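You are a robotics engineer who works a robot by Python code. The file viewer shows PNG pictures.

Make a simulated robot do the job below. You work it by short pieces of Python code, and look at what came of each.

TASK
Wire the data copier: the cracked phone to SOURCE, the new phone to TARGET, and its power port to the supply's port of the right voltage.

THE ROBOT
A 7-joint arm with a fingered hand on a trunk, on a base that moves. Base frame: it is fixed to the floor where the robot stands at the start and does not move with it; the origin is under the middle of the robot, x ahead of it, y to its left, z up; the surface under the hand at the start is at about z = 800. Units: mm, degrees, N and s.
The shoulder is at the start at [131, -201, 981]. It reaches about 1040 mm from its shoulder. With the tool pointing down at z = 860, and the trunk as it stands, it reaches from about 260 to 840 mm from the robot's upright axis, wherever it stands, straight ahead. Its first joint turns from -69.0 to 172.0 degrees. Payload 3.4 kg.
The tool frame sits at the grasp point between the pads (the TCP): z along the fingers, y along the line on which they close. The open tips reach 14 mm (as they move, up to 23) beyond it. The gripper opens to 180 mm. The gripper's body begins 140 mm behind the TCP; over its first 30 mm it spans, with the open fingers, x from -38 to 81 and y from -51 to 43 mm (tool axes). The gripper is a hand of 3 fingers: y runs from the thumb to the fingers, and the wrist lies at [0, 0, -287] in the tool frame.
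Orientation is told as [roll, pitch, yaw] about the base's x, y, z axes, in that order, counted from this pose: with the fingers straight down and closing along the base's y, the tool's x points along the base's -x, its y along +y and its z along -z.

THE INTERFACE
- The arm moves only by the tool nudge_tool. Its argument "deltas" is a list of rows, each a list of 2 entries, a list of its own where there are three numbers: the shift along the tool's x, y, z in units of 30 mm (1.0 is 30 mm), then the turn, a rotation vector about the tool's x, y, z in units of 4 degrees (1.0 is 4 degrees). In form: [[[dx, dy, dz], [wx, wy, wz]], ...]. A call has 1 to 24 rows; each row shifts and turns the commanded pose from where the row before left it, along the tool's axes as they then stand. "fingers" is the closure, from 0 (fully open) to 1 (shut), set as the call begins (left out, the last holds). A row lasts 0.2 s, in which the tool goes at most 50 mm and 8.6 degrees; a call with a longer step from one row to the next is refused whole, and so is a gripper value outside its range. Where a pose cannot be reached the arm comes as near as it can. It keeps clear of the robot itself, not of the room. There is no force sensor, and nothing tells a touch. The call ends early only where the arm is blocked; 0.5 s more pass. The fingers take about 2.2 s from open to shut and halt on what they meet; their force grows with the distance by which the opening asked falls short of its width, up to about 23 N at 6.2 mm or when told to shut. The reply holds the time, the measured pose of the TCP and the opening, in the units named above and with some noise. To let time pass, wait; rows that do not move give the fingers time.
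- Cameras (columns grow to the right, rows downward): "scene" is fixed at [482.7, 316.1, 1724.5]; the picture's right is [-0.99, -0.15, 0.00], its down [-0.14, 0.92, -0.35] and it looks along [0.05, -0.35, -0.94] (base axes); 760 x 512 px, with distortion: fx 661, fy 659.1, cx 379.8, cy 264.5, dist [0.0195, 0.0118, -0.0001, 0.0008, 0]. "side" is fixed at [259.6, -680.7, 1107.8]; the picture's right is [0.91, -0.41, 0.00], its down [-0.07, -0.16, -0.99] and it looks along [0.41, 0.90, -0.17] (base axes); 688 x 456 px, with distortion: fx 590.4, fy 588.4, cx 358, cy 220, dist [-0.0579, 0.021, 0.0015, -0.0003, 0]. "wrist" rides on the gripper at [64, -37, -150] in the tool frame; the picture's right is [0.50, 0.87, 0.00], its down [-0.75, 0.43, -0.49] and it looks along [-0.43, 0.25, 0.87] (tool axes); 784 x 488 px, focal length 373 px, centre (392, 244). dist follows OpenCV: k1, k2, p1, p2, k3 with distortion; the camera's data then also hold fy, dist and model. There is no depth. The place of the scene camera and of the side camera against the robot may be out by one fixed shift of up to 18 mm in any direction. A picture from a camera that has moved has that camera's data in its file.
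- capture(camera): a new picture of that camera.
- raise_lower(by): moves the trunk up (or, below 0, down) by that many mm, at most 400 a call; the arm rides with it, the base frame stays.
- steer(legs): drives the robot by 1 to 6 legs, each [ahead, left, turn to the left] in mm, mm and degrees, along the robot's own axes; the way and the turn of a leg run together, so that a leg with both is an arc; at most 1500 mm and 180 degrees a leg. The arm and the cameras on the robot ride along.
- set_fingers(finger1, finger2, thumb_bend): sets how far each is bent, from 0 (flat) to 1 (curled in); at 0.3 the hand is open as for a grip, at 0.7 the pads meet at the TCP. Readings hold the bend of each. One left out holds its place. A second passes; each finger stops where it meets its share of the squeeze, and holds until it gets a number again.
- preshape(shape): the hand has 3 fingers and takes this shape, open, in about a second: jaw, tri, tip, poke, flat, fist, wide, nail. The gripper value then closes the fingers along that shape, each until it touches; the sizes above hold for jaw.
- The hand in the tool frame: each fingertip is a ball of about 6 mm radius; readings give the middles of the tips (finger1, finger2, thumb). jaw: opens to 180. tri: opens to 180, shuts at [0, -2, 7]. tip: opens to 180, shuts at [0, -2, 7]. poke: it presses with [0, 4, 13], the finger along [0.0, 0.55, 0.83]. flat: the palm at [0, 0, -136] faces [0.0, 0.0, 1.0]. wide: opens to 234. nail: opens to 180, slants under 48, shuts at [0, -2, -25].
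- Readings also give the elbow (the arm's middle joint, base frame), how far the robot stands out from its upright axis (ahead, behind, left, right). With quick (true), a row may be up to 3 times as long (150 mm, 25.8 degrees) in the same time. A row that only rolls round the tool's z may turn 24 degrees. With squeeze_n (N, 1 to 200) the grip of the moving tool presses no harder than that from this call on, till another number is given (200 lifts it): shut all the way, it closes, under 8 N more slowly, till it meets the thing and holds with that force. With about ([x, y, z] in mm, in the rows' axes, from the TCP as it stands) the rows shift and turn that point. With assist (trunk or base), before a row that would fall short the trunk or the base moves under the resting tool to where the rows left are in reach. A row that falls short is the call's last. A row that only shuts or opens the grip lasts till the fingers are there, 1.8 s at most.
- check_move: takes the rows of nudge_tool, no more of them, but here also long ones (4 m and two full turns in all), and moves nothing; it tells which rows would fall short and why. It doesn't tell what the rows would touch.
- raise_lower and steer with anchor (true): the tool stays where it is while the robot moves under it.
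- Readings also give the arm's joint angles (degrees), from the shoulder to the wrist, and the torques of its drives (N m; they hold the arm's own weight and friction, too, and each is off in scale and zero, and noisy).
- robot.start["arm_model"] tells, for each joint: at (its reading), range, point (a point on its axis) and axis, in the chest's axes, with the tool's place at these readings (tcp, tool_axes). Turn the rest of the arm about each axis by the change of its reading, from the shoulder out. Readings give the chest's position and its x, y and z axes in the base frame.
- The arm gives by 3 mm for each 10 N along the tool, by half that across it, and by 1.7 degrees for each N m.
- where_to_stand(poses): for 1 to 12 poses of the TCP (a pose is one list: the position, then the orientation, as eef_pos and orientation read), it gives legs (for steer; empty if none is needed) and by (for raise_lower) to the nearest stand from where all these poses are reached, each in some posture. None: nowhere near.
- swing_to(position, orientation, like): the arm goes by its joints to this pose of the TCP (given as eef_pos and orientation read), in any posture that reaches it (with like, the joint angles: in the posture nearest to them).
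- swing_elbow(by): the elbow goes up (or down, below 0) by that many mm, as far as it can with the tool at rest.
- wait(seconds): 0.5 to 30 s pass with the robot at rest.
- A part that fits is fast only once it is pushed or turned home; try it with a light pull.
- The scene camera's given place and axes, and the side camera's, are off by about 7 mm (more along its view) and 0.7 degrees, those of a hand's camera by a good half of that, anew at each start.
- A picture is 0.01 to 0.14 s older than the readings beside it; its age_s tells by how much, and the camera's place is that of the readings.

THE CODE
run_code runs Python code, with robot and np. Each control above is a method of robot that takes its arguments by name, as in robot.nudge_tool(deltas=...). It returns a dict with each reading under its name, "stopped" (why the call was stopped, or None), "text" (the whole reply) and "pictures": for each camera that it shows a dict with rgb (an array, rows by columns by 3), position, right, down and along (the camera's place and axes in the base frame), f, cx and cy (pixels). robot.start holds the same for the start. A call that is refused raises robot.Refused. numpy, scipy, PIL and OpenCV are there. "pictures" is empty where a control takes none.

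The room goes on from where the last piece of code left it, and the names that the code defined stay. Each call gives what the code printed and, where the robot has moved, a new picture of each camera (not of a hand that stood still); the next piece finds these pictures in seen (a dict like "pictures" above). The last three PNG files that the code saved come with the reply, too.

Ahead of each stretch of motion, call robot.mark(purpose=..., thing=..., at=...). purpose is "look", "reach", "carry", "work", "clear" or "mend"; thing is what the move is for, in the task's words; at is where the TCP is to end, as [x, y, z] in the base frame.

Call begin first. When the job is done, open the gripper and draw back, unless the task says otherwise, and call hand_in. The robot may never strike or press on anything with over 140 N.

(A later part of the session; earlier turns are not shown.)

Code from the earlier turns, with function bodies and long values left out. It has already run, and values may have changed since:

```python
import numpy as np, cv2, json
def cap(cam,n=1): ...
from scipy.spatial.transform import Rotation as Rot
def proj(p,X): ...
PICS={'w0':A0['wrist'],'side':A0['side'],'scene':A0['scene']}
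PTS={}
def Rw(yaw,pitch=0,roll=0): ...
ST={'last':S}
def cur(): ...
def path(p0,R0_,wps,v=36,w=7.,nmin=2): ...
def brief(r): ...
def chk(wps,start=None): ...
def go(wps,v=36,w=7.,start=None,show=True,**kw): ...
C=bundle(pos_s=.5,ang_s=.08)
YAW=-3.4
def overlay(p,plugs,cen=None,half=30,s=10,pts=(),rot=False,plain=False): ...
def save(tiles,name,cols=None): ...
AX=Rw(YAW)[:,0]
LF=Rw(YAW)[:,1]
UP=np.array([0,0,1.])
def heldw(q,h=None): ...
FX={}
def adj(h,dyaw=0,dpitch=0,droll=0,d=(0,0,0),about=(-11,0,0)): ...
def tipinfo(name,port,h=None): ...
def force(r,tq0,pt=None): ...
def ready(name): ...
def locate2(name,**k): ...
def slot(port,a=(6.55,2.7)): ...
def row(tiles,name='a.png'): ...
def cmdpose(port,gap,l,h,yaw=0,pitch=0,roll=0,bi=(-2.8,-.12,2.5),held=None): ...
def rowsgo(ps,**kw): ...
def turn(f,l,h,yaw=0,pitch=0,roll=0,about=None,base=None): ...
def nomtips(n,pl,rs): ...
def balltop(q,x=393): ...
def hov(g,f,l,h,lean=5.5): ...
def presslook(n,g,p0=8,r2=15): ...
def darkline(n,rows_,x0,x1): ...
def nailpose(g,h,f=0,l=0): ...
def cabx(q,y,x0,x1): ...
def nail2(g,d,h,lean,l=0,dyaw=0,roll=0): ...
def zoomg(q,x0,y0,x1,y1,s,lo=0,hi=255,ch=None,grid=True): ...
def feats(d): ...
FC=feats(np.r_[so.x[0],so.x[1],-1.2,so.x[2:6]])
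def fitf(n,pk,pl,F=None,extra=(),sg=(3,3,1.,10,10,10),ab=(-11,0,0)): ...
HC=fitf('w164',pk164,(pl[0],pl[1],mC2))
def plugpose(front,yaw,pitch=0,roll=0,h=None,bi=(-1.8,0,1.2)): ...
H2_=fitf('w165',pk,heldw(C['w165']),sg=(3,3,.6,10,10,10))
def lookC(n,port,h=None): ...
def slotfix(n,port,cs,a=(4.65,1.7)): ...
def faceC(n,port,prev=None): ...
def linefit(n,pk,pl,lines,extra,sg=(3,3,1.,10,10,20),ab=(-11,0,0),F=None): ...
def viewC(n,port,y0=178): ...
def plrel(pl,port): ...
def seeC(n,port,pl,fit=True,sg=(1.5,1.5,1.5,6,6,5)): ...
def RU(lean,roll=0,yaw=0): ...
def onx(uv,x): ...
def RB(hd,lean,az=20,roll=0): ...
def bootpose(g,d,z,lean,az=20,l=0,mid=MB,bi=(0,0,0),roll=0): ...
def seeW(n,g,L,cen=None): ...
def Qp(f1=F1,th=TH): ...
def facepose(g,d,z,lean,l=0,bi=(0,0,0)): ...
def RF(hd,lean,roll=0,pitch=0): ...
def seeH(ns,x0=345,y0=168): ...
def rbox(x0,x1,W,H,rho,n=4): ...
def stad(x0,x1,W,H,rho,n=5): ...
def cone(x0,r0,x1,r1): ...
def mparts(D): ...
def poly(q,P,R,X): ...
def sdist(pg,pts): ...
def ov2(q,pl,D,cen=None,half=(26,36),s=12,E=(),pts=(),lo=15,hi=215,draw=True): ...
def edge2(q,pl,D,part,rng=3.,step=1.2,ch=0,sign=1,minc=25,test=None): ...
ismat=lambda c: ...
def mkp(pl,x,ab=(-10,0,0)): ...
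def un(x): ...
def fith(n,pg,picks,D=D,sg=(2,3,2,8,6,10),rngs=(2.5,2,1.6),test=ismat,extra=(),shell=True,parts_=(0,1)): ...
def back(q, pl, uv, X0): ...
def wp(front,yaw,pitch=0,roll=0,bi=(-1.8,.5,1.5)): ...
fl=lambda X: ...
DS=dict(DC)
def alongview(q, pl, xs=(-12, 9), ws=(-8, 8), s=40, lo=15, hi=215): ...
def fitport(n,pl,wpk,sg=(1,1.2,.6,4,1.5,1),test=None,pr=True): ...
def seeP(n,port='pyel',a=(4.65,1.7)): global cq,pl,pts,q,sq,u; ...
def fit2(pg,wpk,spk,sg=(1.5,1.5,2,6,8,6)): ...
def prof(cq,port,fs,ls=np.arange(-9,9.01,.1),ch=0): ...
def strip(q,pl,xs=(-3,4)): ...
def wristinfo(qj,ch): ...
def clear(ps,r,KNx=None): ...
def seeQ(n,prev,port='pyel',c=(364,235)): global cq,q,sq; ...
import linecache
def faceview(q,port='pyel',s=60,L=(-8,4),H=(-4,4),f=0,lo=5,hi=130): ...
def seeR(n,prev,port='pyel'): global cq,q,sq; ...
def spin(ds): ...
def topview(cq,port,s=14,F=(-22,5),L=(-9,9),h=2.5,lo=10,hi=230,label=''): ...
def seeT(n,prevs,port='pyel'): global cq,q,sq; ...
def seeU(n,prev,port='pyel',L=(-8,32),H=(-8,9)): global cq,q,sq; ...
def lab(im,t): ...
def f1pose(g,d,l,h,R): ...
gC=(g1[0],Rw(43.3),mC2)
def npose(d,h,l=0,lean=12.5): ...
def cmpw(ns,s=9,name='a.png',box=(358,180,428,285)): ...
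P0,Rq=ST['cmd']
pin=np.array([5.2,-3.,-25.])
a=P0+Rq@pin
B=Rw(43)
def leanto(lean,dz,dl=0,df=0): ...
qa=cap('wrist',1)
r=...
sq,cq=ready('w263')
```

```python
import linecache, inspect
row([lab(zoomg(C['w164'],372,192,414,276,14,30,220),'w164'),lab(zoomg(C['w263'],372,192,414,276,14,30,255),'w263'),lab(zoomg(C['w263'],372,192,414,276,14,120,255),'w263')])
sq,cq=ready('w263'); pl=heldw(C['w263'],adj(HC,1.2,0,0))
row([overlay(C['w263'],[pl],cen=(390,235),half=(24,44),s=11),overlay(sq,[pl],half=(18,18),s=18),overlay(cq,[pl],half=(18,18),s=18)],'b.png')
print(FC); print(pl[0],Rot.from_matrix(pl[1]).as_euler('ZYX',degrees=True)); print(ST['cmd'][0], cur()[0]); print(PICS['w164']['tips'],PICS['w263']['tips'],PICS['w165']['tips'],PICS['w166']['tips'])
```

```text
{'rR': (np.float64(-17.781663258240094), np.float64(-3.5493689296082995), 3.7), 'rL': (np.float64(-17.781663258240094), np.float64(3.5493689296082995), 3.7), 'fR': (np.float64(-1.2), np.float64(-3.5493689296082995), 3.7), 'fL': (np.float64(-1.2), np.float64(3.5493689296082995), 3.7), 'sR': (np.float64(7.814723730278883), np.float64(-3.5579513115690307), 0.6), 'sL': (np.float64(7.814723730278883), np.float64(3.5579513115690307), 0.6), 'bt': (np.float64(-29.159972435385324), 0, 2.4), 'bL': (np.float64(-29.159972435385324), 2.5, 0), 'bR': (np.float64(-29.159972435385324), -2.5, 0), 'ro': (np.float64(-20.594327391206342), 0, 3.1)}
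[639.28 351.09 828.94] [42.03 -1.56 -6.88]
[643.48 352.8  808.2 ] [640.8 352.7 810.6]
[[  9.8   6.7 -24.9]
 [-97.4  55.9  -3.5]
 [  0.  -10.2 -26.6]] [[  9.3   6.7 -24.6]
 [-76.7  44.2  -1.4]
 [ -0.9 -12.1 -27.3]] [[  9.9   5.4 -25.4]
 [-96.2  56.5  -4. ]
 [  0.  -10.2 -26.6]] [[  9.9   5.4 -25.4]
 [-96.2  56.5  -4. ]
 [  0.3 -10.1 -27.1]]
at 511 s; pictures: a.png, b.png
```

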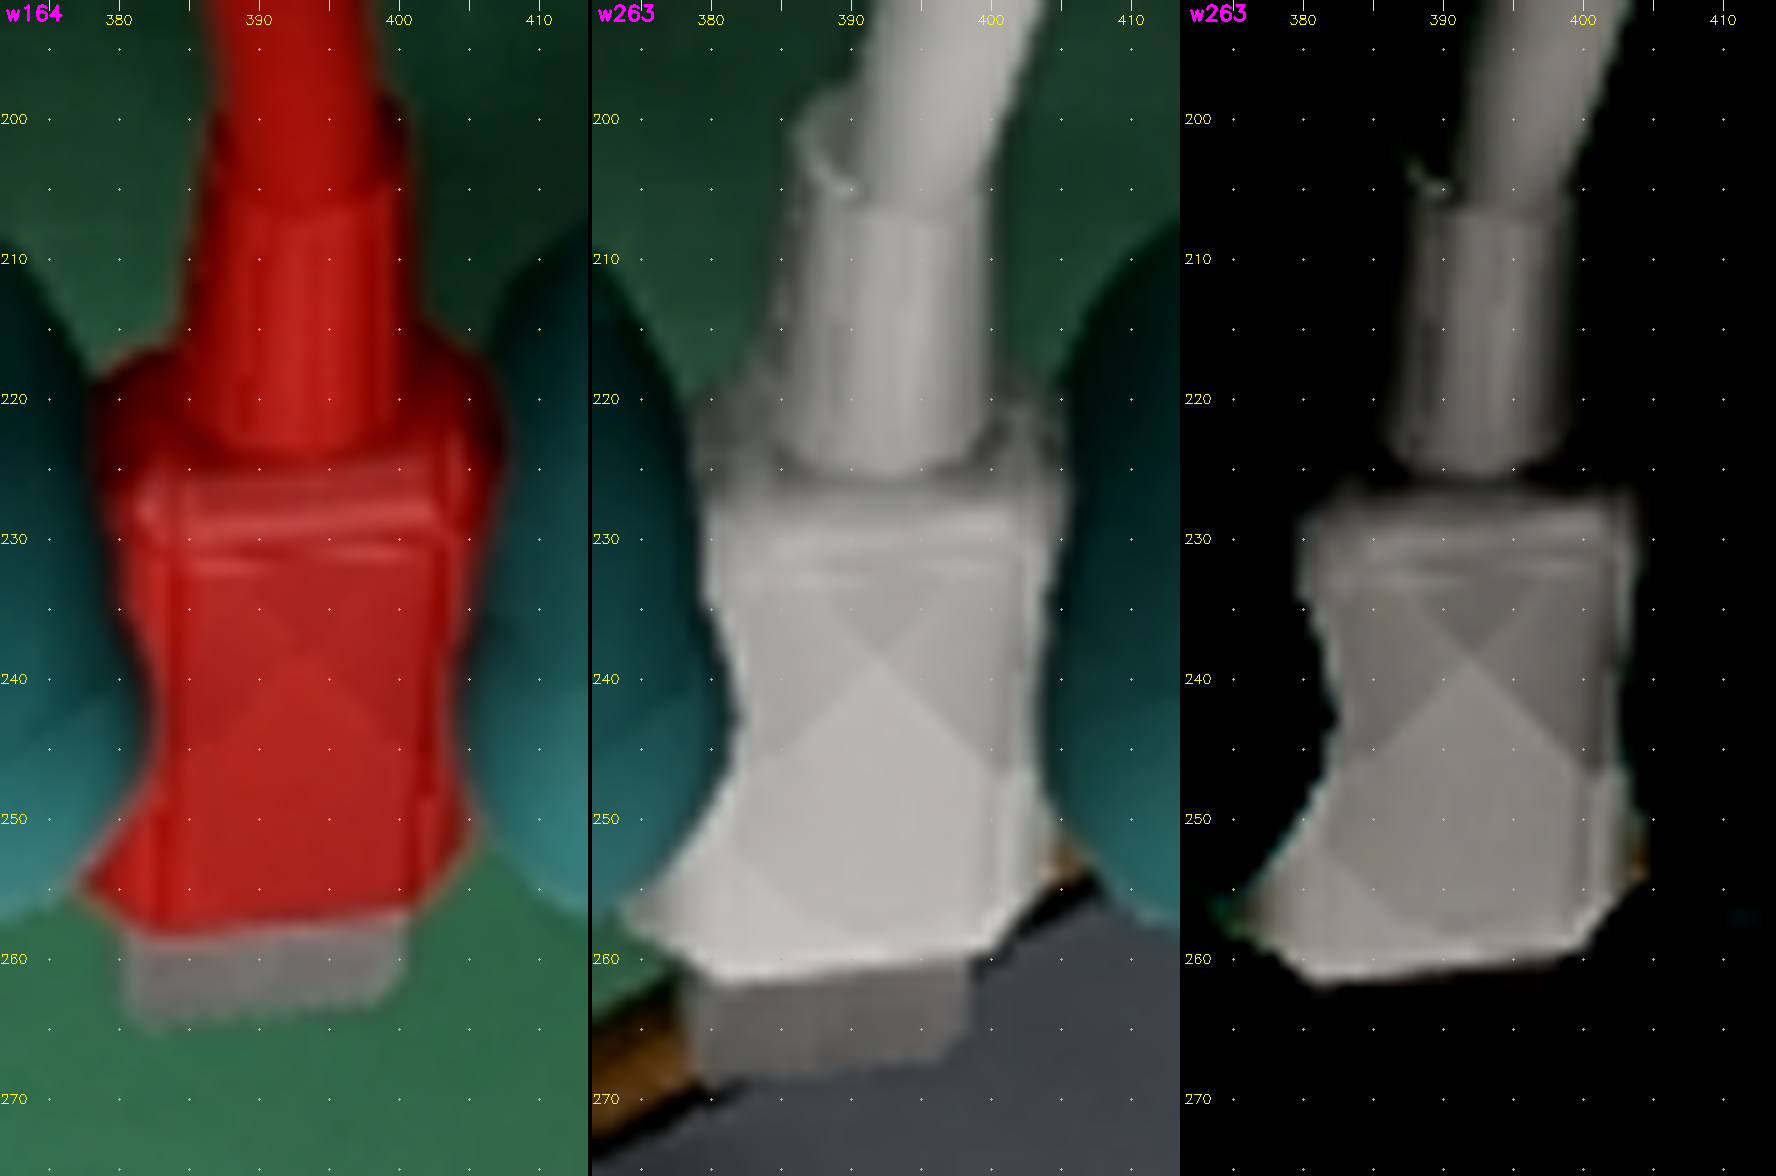

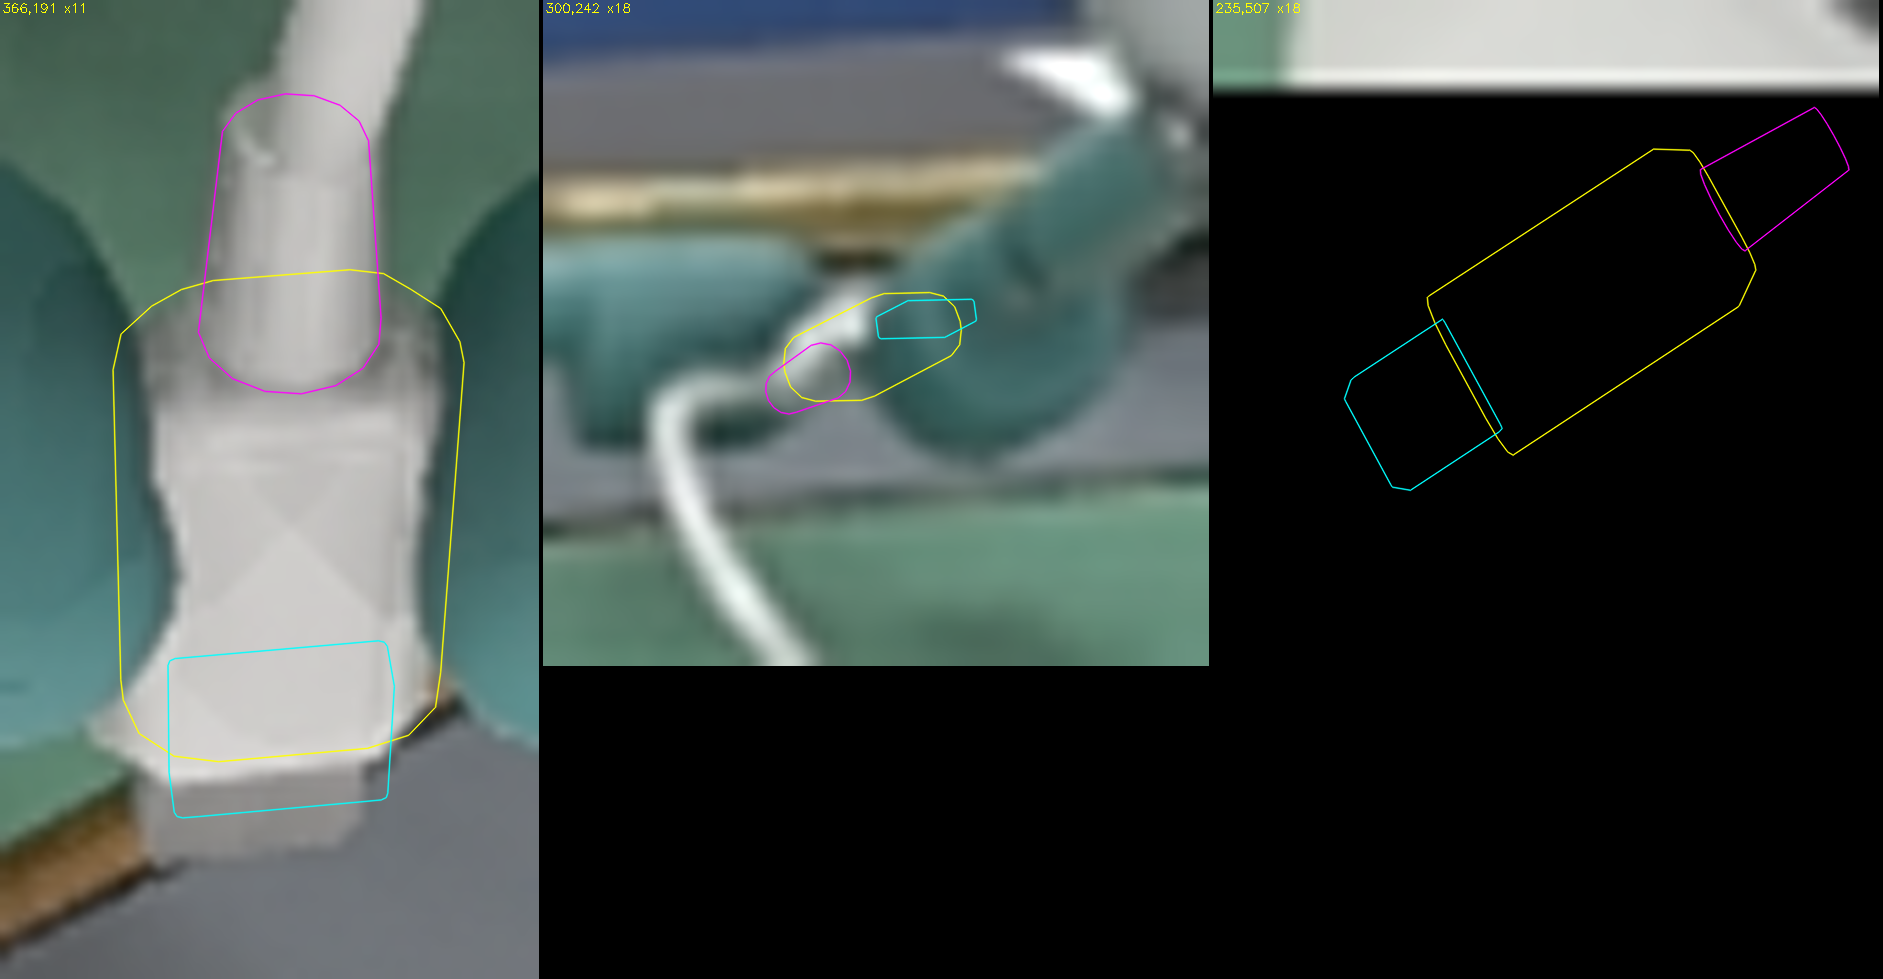

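```python
pk263={'rR':(383.3,232.3),'rL':(402.0,231.0),'fR':(381.0,261.6),'fL':(399.0,259.6),'sR':(379.6,268.8),'sL':(396.4,266.9),'bt':(393.5,206.9),'bR':(386.3,201.3),'ro':(392.4,225.4)}
pl=heldw(C['w263'],HC); HW=fitf('w263',pk263,pl,sg=(3,3,.6,10,10,10))
pl=heldw(C['w263'],HW)
row([overlay(C['w263'],[pl],cen=(390,235),half=(24,44),s=11),overlay(sq,[pl],half=(18,18),s=18)],'b.png')
for nm,h in (('HC',HC),('H2_',H2_),('HW',HW)):
    print(nm,h[0].round(2),'axis',h[1][:,0].round(3),'up',h[1][:,2].round(3))
HELD=HW
fin=cmdpose('pyel',12,0,1.0,bi=(-2.2,0,2.0)); print(fin[0]); 
ins=cmdpose('pyel',-10,0,0,bi=(-2.2,0,2.0))
rr=chk([fin,ins],start=ST['cmd'])
t=np.array(ST['last']['fingertips']); t2=np.array([-97,56,-3.5])
for p in path(*ST['cmd'],[fin,ins],12,7.): print((p[0]+p[1]@HELD[0]).round(0),(p[0]+p[1]@t[1]).round(0),(p[0]+p[1]@t2).round(0),(p[0]+p[1]@t[0]).round(0))
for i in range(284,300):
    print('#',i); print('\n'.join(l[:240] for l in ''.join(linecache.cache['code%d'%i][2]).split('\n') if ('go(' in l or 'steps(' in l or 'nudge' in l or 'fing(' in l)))
```

```text
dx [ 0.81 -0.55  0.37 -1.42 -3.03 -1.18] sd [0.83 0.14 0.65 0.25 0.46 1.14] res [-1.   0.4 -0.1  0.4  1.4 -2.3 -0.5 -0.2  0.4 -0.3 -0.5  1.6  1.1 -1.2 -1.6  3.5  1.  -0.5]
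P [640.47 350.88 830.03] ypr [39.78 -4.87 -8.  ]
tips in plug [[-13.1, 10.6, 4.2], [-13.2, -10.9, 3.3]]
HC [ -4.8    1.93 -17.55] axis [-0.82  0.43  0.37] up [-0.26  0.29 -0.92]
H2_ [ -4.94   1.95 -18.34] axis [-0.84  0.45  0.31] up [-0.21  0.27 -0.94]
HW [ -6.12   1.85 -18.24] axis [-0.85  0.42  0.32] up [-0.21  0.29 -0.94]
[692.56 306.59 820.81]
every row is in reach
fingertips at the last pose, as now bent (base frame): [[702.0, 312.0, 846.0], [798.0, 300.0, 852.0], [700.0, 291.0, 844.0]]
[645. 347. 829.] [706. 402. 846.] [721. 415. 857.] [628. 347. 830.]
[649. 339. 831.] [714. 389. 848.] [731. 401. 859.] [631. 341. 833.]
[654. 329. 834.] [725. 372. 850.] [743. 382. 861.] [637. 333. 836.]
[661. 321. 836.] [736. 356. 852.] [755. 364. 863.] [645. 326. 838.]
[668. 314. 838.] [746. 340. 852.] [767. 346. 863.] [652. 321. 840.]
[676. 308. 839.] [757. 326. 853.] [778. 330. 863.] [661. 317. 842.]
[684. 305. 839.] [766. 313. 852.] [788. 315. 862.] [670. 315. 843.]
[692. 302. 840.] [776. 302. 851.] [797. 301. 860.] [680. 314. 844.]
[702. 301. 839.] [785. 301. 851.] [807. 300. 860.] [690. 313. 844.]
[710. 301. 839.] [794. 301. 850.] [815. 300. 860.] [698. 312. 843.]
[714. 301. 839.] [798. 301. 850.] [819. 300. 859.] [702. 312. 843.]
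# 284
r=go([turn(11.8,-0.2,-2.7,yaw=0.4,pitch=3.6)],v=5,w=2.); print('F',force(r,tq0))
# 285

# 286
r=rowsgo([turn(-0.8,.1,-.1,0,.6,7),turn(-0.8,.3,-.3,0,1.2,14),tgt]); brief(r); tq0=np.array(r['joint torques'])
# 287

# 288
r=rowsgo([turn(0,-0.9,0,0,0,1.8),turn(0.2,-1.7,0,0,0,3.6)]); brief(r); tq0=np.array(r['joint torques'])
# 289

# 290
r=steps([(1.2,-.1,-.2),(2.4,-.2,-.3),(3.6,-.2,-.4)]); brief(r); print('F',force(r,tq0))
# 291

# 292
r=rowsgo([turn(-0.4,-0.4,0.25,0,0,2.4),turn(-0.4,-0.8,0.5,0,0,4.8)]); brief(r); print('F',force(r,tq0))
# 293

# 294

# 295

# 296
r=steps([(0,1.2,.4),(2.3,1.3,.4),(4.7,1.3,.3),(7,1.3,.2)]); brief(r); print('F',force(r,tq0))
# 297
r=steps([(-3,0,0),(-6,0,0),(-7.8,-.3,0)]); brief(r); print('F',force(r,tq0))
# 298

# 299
at 511 s; pictures: scene, wrist, side, b.png
```

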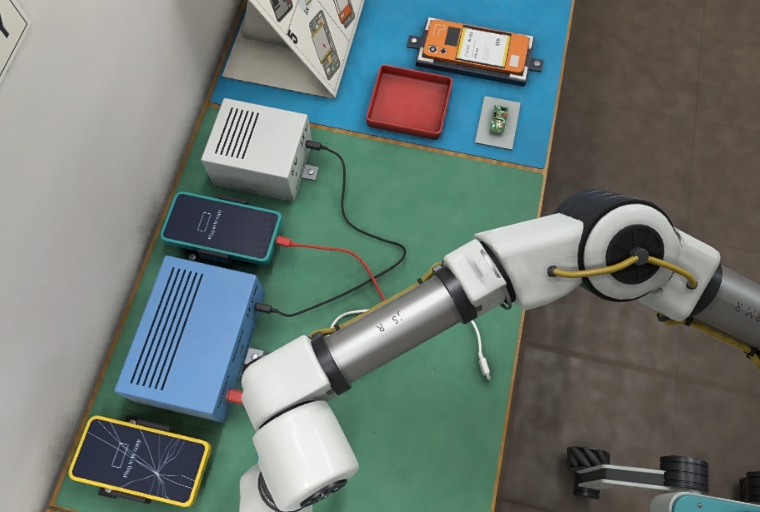

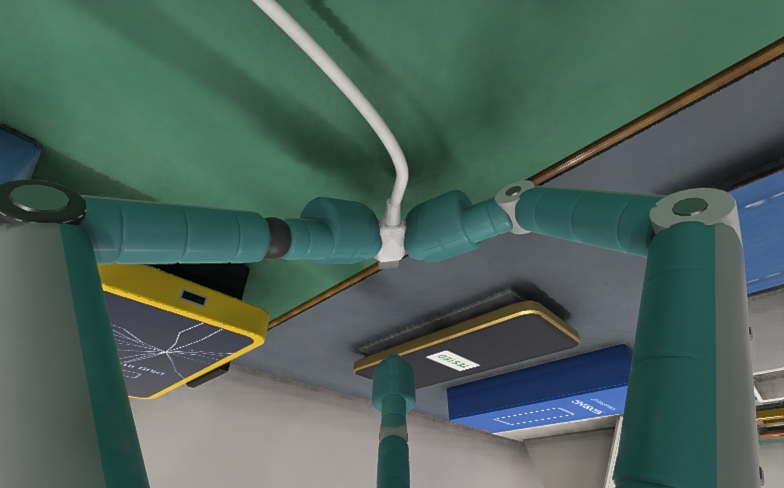

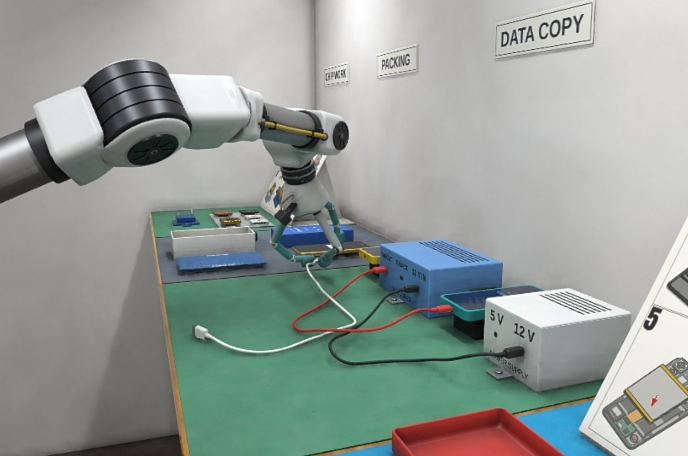

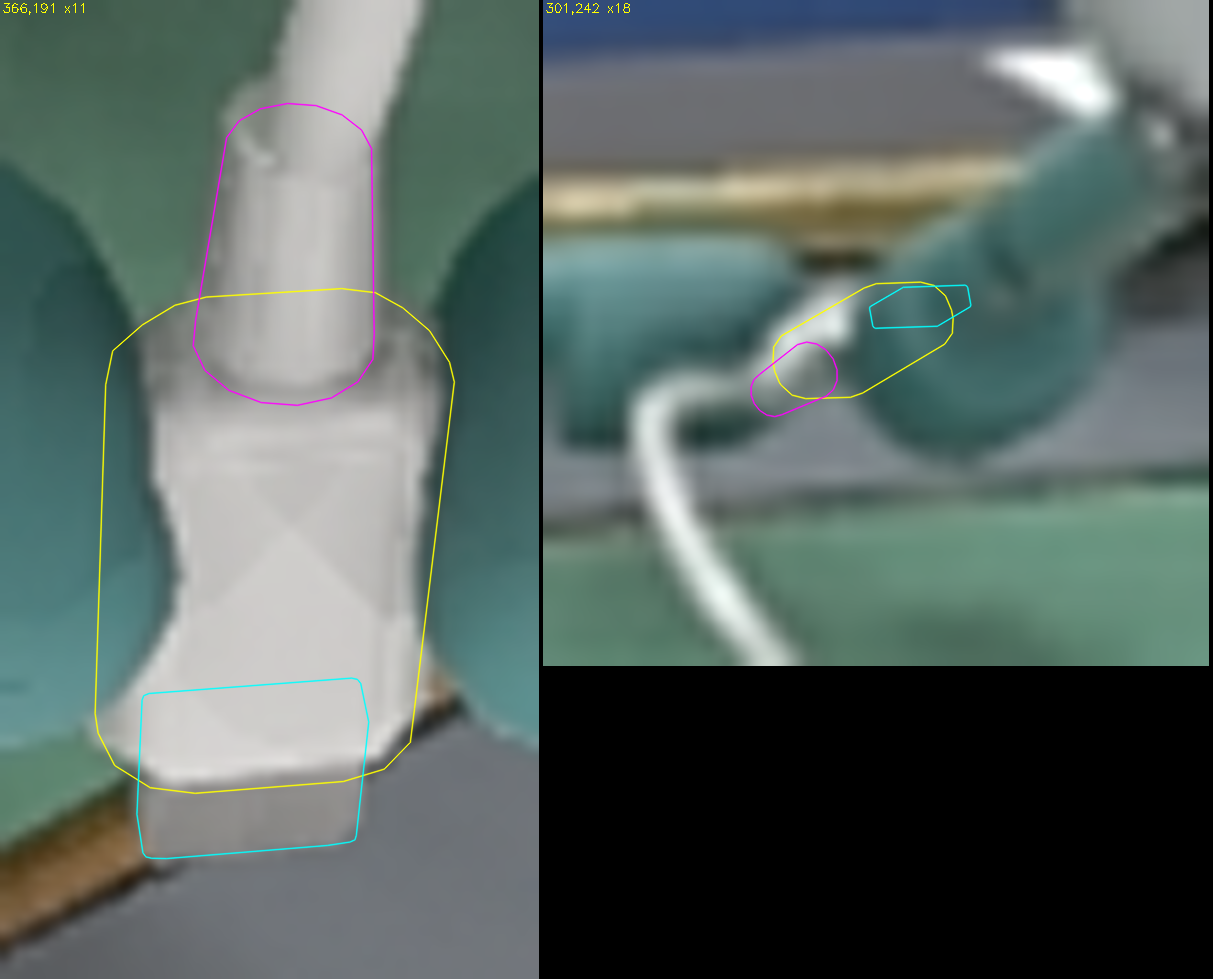

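```python
robot.mark(purpose='carry',thing='small plug of the white cable to the cracked phone',at=[693,307,821])
for i in range(3):
    r=robot.set_fingers(finger2=0.0); ST['last']=r; t=np.array(r['fingertips']); print(r['bend'],r['fingertips'],r['clock'],r['stopped'])
    if np.hypot(*t[1,:2])>115 or abs(t[0,2]+25)>4 or np.linalg.norm(t[0]-t[2])<16: break
locate2('w264'); q=C['w264']
cmpw(['w263','w264','w165','w166'],s=7)
```

```text
[0.73, 0.27, 0.48] [[9.3, 6.7, -24.6], [-86.6, 50.2, -0.9], [-0.9, -12.1, -27.3]] 512.4 None
[0.73, 0.19, 0.48] [[9.3, 6.7, -24.6], [-96.9, 55.8, -2.7], [-0.9, -12.1, -27.3]] 513.5 None
[0.73, 0.11, 0.48] [[9.3, 6.7, -24.6], [-107.7, 61.4, -7.8], [-0.9, -12.1, -27.3]] 514.4 None
w264 []
w264 tool [640.55 353.07 810.83] minus cmd [-2.93  0.27  2.63] [0.2  0.22 0.  ]
at 514 s; pictures: scene, wrist, side, a.png
```

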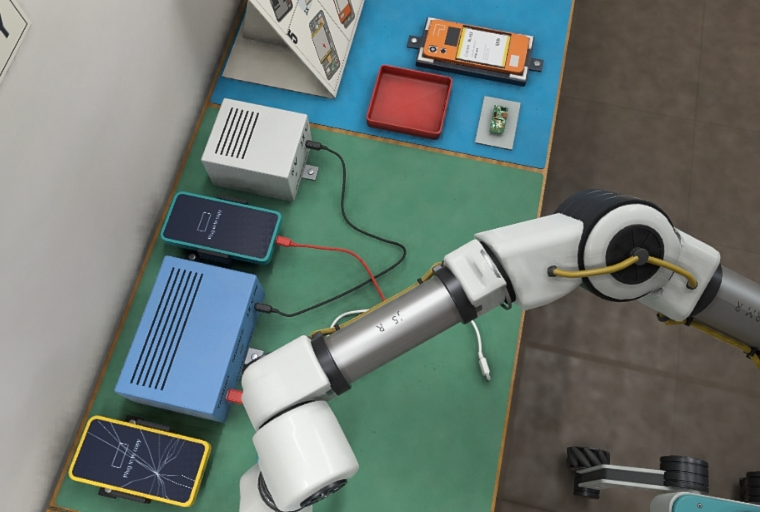

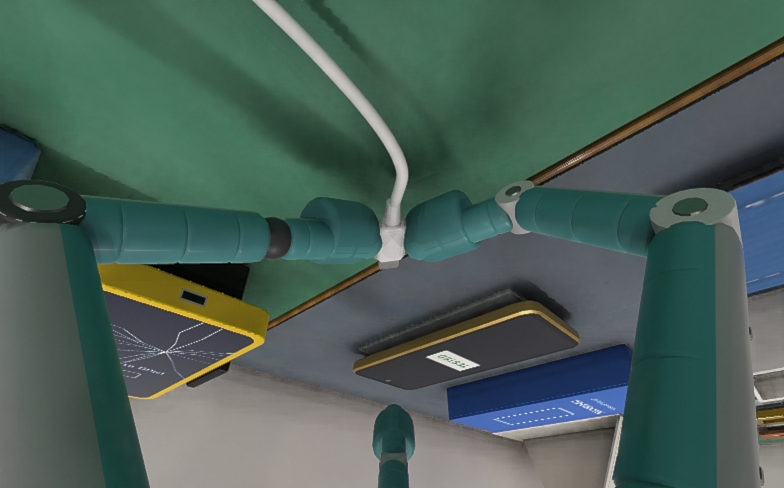

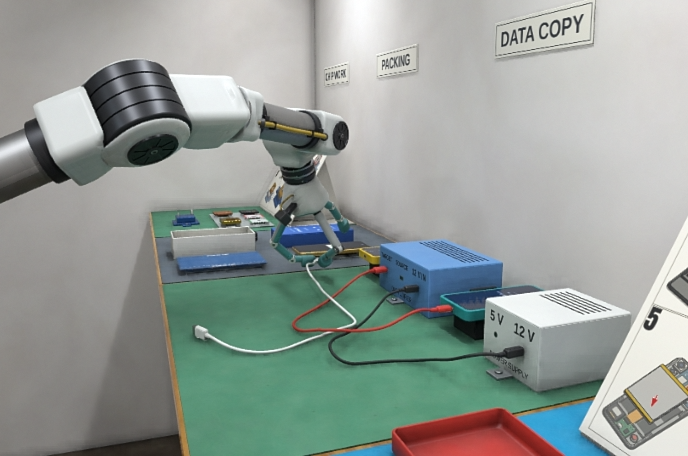

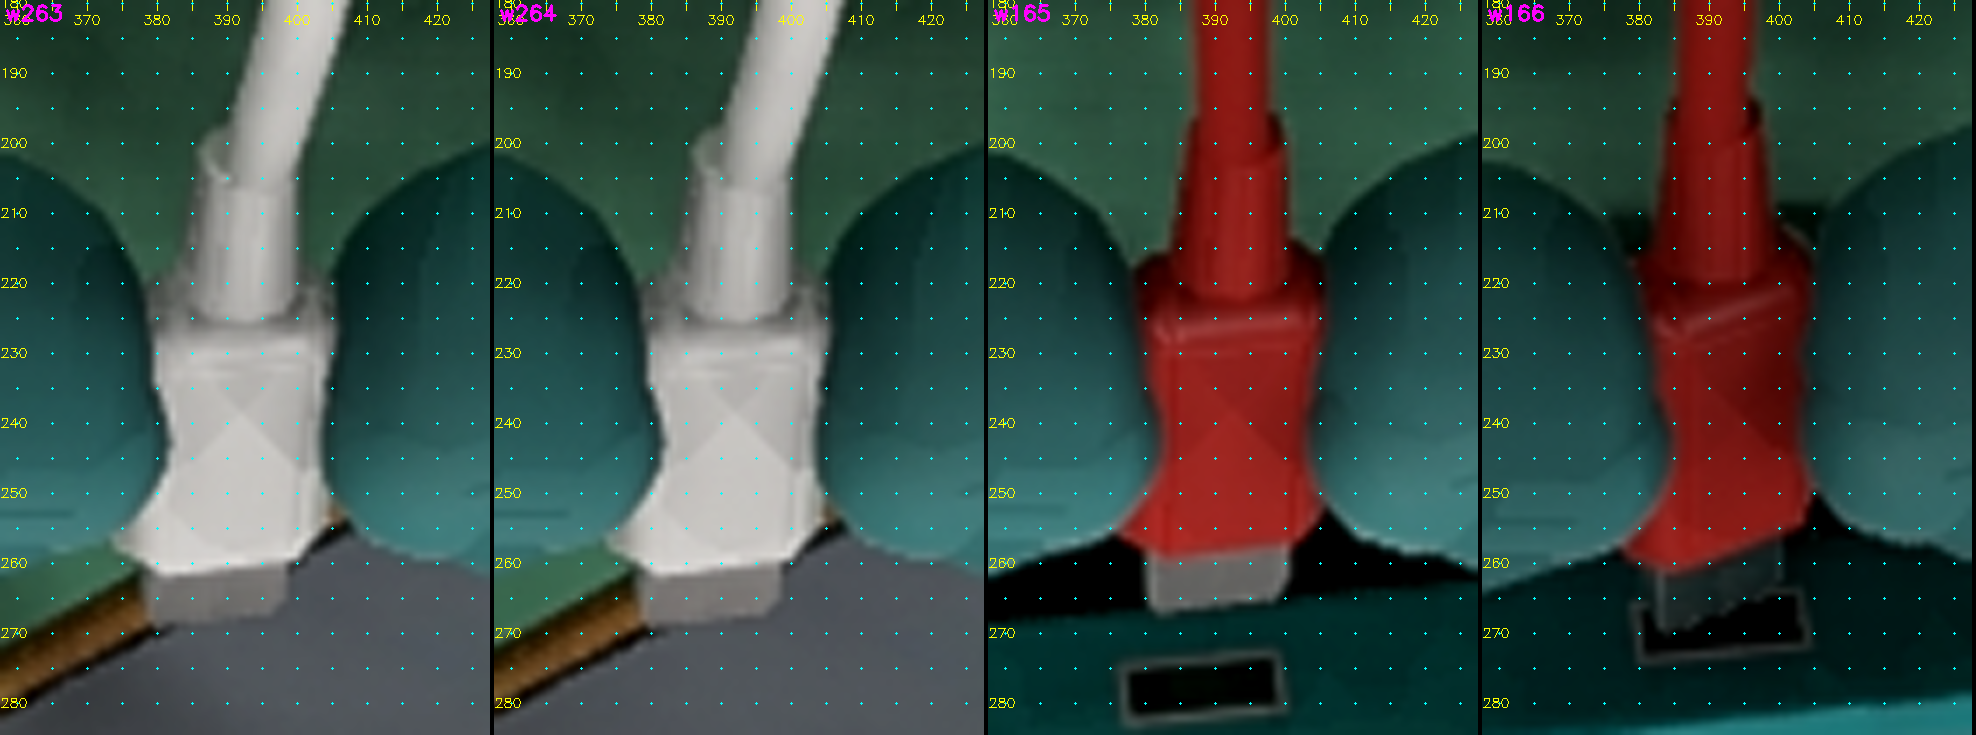

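```python
fin=cmdpose('pyel',12,0,0.8,bi=(-2.5,0,2.2))
mid=wp((660,316,841),12,-1,-2,bi=(-2.5,0,2.2))
print(chk([mid,fin],start=ST['cmd'])['text'][:80])
robot.mark(purpose='carry',thing='small plug of the white cable to the cracked phone',at=[round(float(v)) for v in fin[0]])
r=go([mid,fin],v=10,w=4.5); tq0=np.array(r['joint torques'])
locate2('w265'); q=C['w265']; sq,cq=ready('w265'); pl=heldw(q); tipinfo('w265','pyel')
pts=slot('pyel',(4.65,1.7))
row([zoomg(q,366,192,420,300,12,20,240),overlay(q,[pl],cen=(392,246),half=(27,54),s=12,pts=pts),topview(cq,'pyel',s=22,F=(-45,5),L=(-12,12))])
row([overlay(sq,[pl],half=(40,25),s=14,pts=pts)],'b.png')
```

```text
every row is in reach
fingertips at the last pose, as now bent (base frame): [[680.0, 314.0, 846.0], [807.0, 300.0, 870.0], [678.0, 293.0, 845.0]]
every row is in reach
fingertips at the last pose, as now bent (base frame): [[6
rows 12 err [ 0.74 -0.49  2.69] [ 0.09  0.05 -0.06]
{'stopped': None, 'clock': 517.2, 'eef_pos': [693.6, 306.1, 823.1], 'orientation': [17.3, -11.8, -33.2], 'bend': [0.73, 0.1, 0.48], 'fingertips': [[9.3, 6.7, -24.6], [-107.6, 62.5, -7.4], [-0.9, -12.1, -27.3]], 'joint angles': [142.3, 7.4, -128.7, 47.2, -49.7, 64.7, 150.7], 'joint torques': [27.86, 0.82, 5.74, -6.87, 0.74, -0.15, -0.05], 'elbow': [300.0, 59.1, 1104.9]}
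w265 [('cAR', 0.98, [-0.2, 0.4])]
cost 0.3 n 1
w265 tool [692.17 306.21 822.77] minus cmd [-0.69 -0.37  2.36] [ 0.16  0.08 -0.04]
tip: gap 10.14 left -0.32 up 0.94 ypr [-0.04  0.09  0.15]
at 517 s; pictures: scene, wrist, side, a.png, b.png
```

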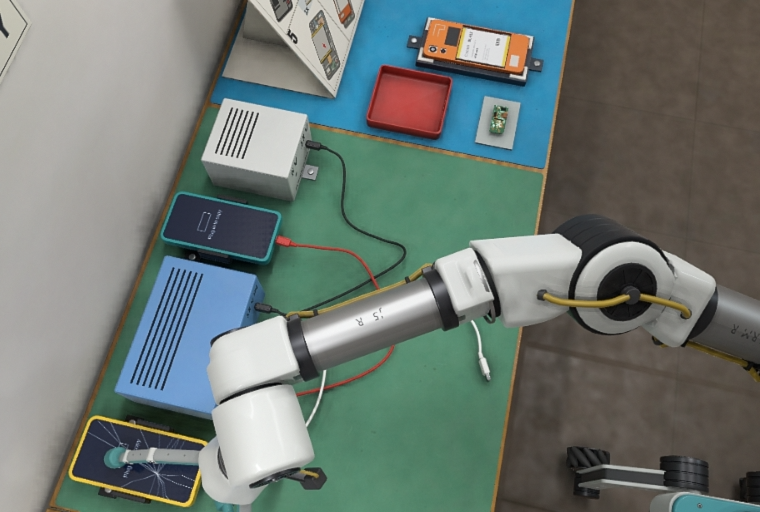

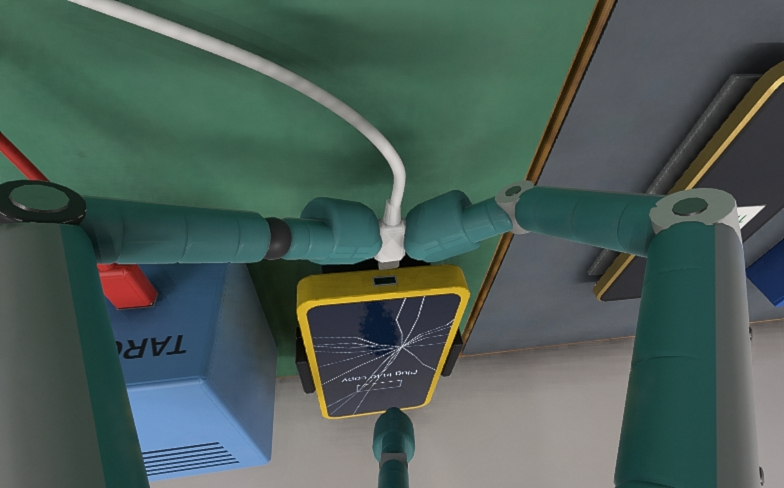

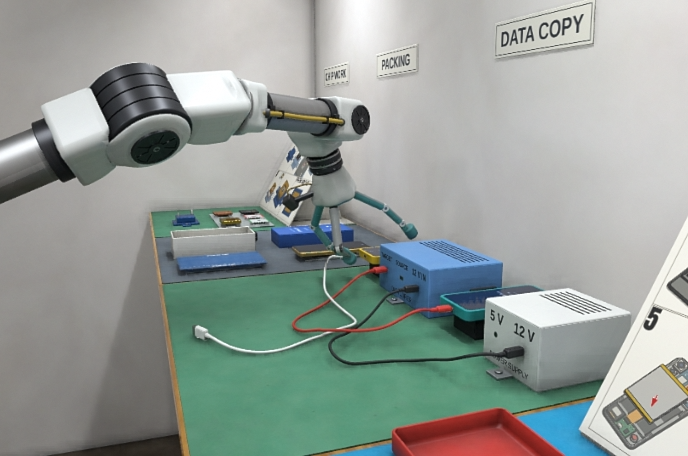

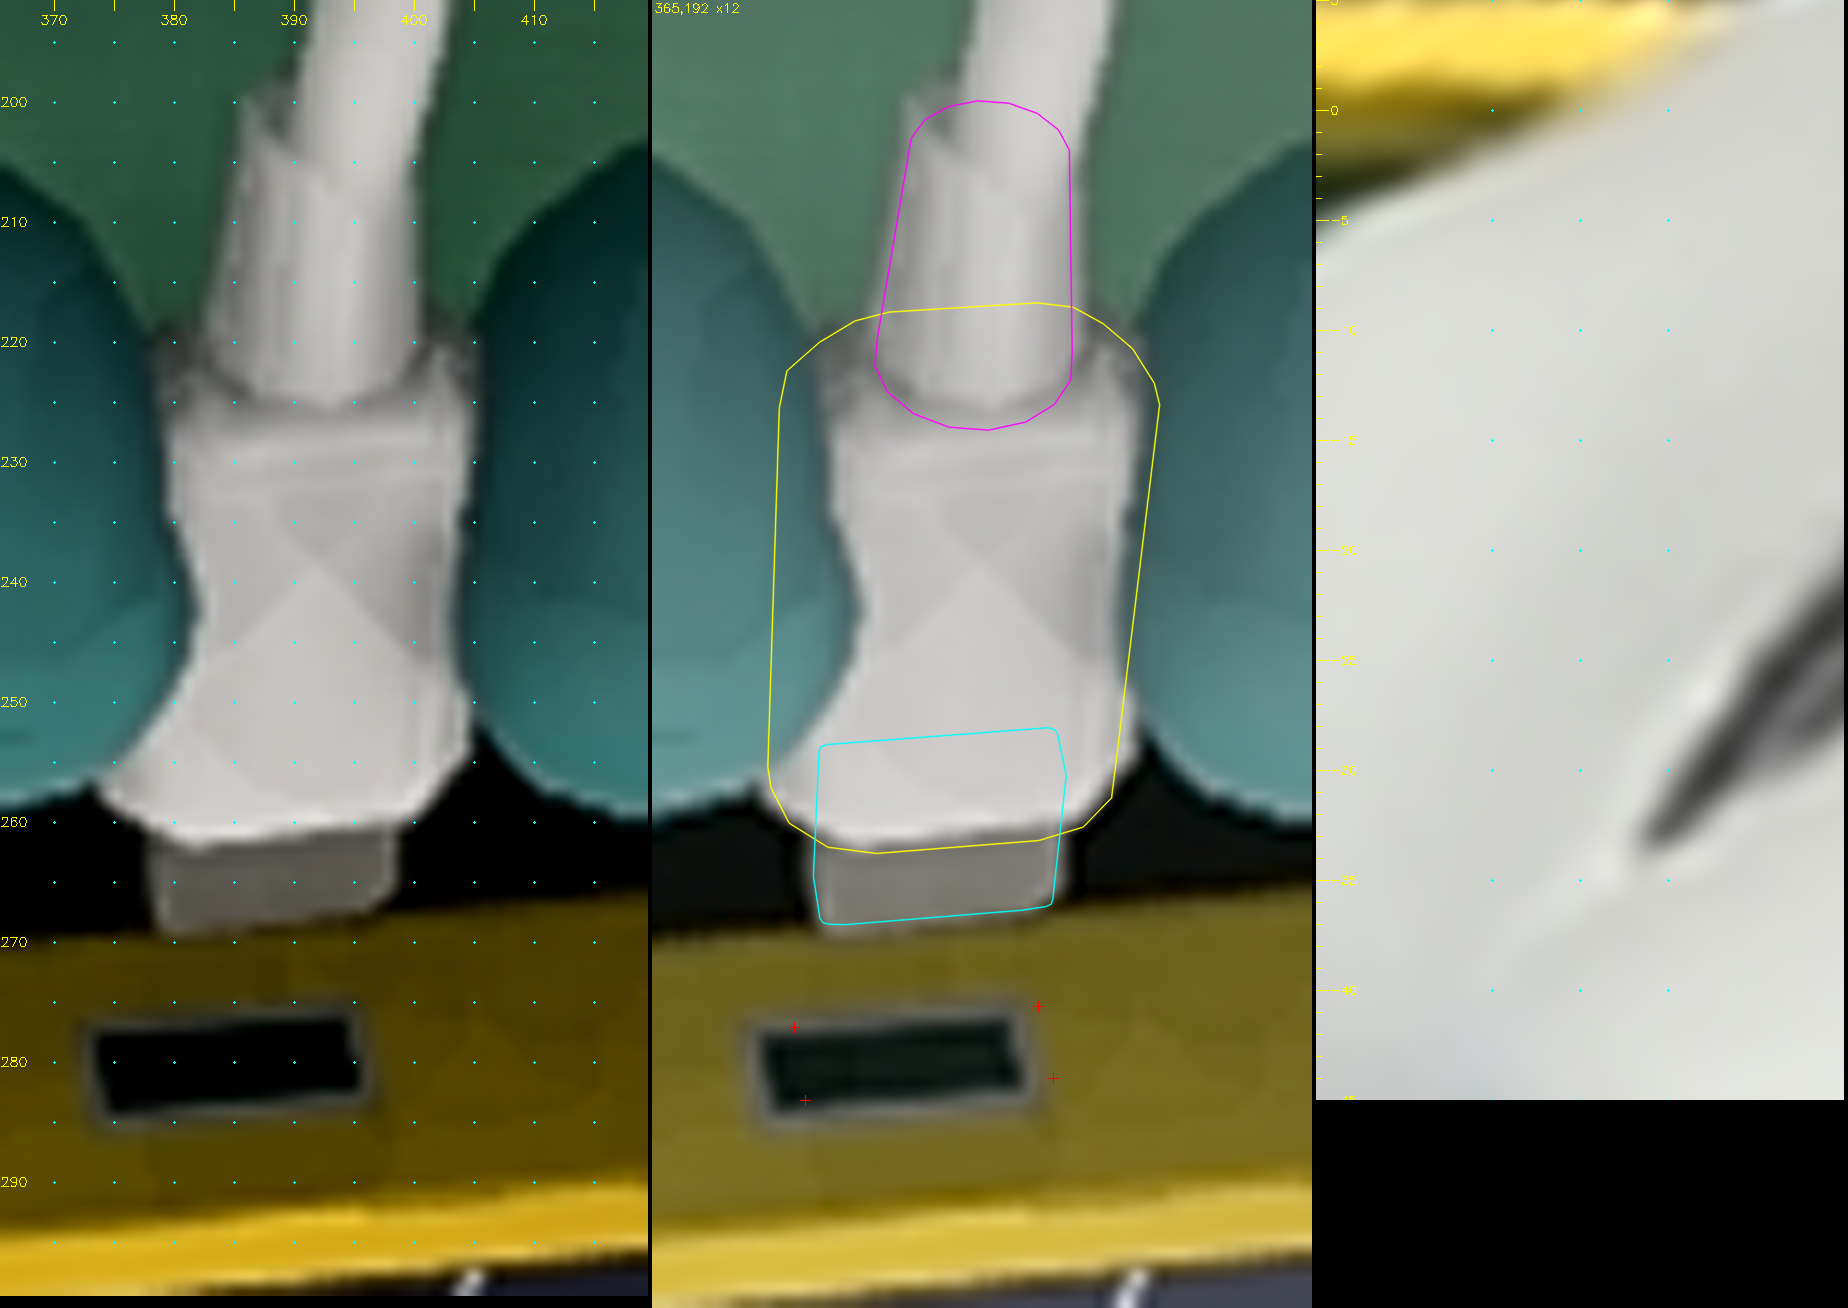

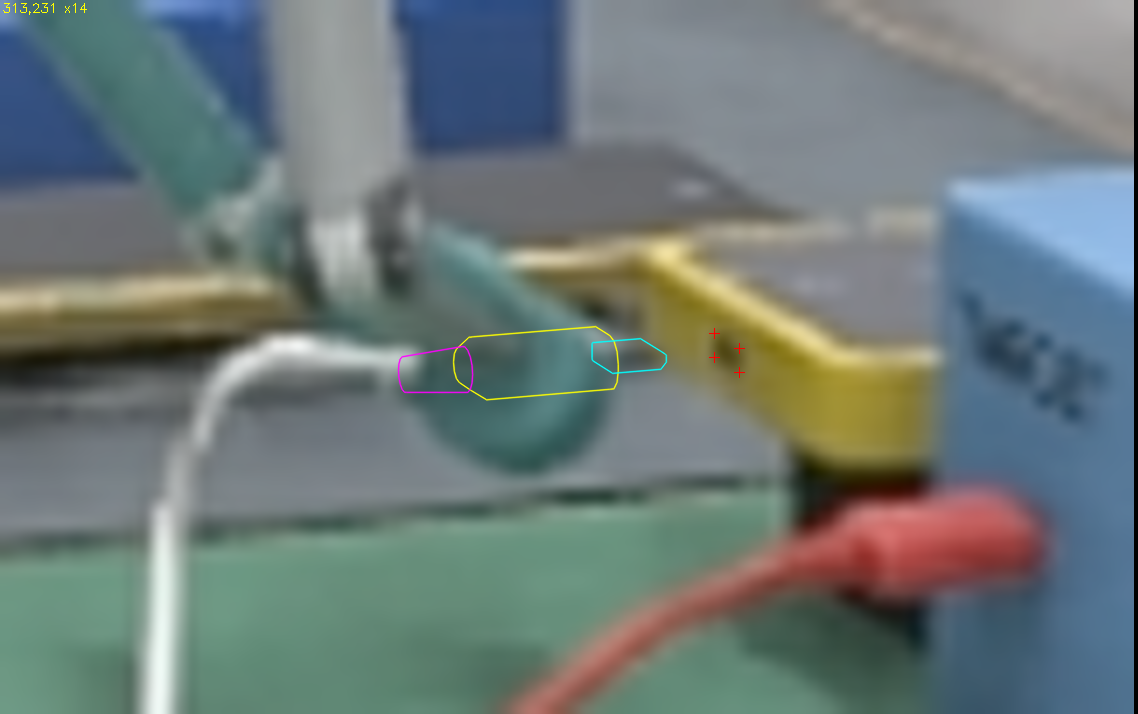

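```python
slotfix('w265','pyel',[(373.5,277.6),(394.3,276.0),(374.6,284.2),(395.7,282.6)]); tipinfo('w265','pyel')
q=C['w265']; pl=heldw(q)
d=PTS['pyel']-q['position']; print('view dir',(Rw(YAW).T@d).round(1), np.degrees(np.arctan2(-d[2],d@AX)))
d=PTS['pyel']-sq['position']; print('side dir',(Rw(YAW).T@d).round(1))
FX['w265','side']=cap('side',24); sq,cq=ready('w265')
u=proj(sq,PTS['pyel'])[0]; print(u, proj(sq,PTS['pyel']+AX)[0]-u, proj(sq,PTS['pyel']+LF)[0]-u, proj(sq,PTS['pyel']+UP)[0]-u)
u=u.astype(int)
row([zoomg(sq,u[0]-16,u[1]-9,u[0]+6,u[1]+9,44,40,190),overlay(sq,[pl],cen=u-[5,0],half=(11,9),s=44,pts=pts)],'b.png')
```

```text
slot px off [[-2.9, 0.4], [-2.5, 0.6], [-2.7, 0.9], [-2.3, 1.2]]
tip: gap 10.44 left 0.85 up 0.85 ypr [-0.04  0.09  0.15]
view dir [135.2  19.  -98.1] 35.95461203825532
side dir [ 389.9 1010.7 -255.7]
[364.45 255.76] [ 0.5  -0.04] [-0.19 -0.11] [ 0.   -0.52]
at 517 s; pictures: b.png
```

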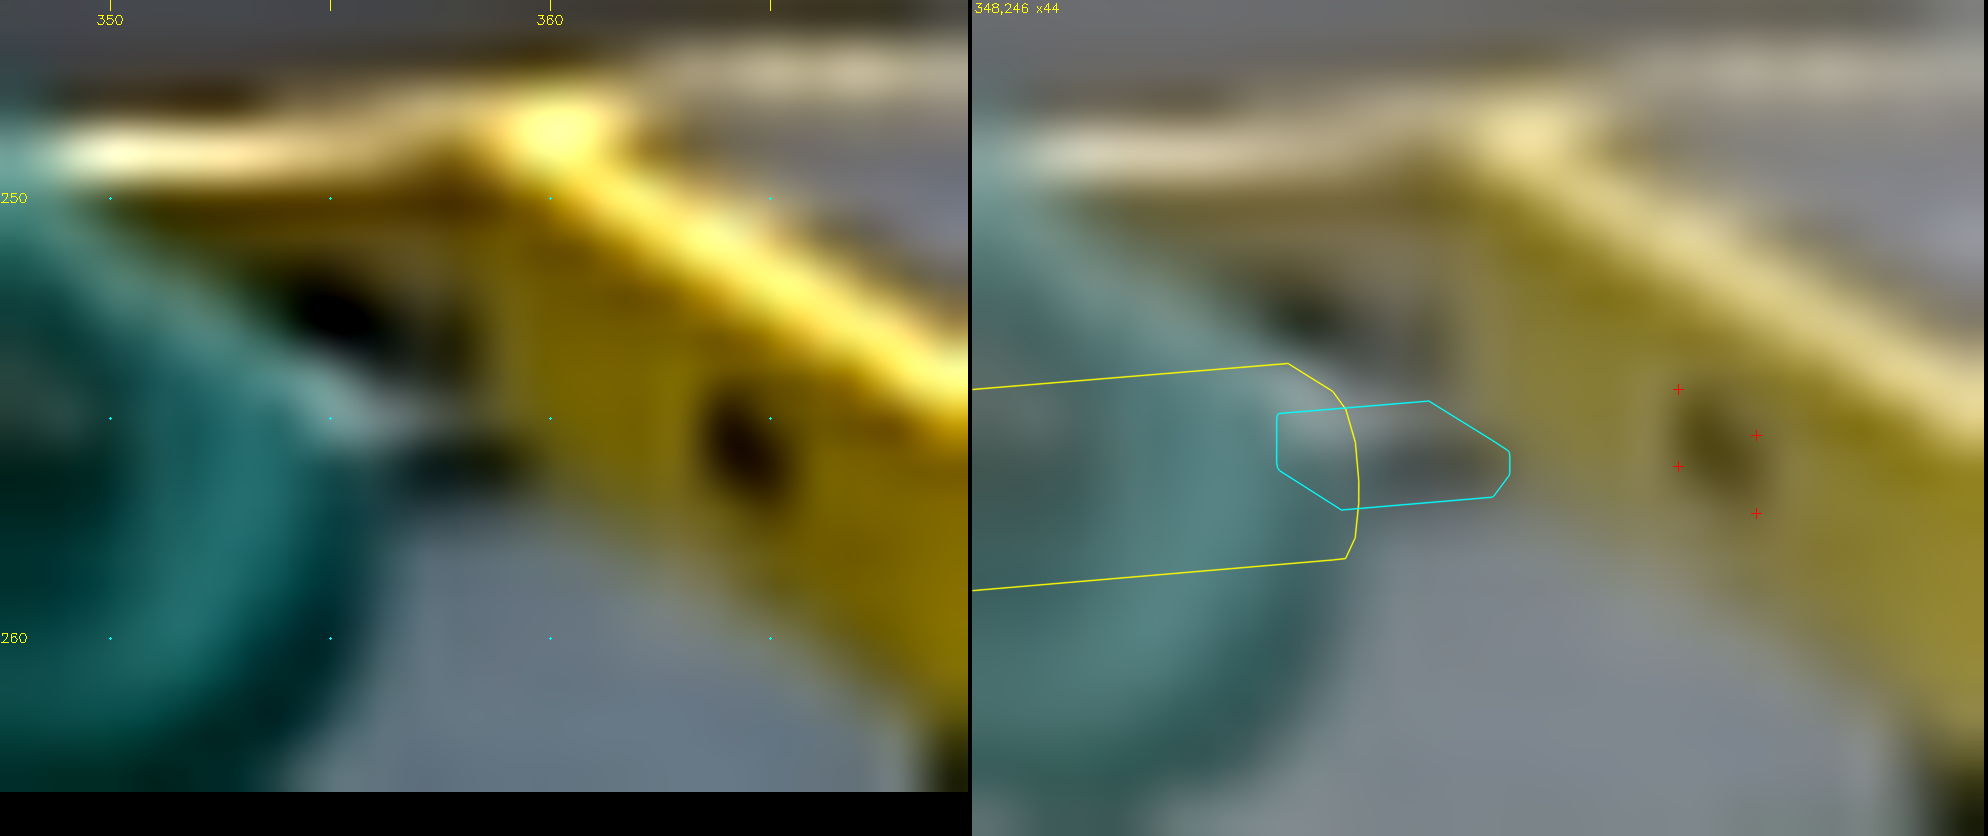

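```python
robot.mark(purpose='carry',thing='small plug of the white cable to the cracked phone',at=[700,305,822])
r=rowsgo([turn(1.5,-0.4,-0.3,0,0,0.6),turn(4.5,-0.9,-0.8,0,0,1.6),turn(6.8,-0.9,-0.9,0,0,2.0)]); brief(r); print('F',force(r,tq0))
def seeN(n,port='pyel',nside=16):
    locate2(n); q=C[n]; FX[n,'side']=cap('side',nside); sq,cq=ready(n); tipinfo(n,port); pl=heldw(q); pts=slot(port,(4.65,1.7))
    row([zoomg(q,368,212,412,290,17,15,240),zoomg(q,370,250,404,286,32,5,130)])
    u=proj(sq,PTS[port])[0].astype(int)
    row([zoomg(sq,u[0]-16,u[1]-9,u[0]+6,u[1]+9,44,40,190),overlay(sq,[pl],cen=u-[5,0],half=(11,9),s=44,pts=pts)],'b.png')
    return q,sq,cq
q,sq,cq=seeN('w266'); print(proj(q,slot('pyel',(4.65,1.7))).round(1))
```

```text
{'stopped': None, 'clock': 518.4, 'eef_pos': [698.7, 306.7, 823.5], 'orientation': [19.3, -10.6, -33.7], 'bend': [0.73, 0.1, 0.48], 'fingertips': [[9.3, 6.7, -24.6], [-107.6, 62.5, -7.4], [-0.9, -12.1, -27.3]], 'joint angles': [141.2, 8.1, -127.8, 46.1, -48.8, 64.0, 149.5], 'joint torques': [27.81, 0.45, 6.0, -7.01, 0.74, -0.2, -0.09], 'elbow': [302.1, 53.9, 1096.3]}
F [0.13 0.12 0.09]
w266 [('cAR', 0.98, [-0.5, -0.6])]
cost 0.5 n 1
w266 tool [698.31 306.88 823.45] minus cmd [-1.33  0.94  3.78] [ 0.37  0.03 -0.08]
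tip: gap 4.07 left -0.03 up 1.44 ypr [-0.08  0.05  2.37]
[[375.7 268.3]
 [377.  274.5]
 [396.5 265.9]
 [398.  272. ]]
at 518 s; pictures: scene, wrist, side, a.png, b.png
```

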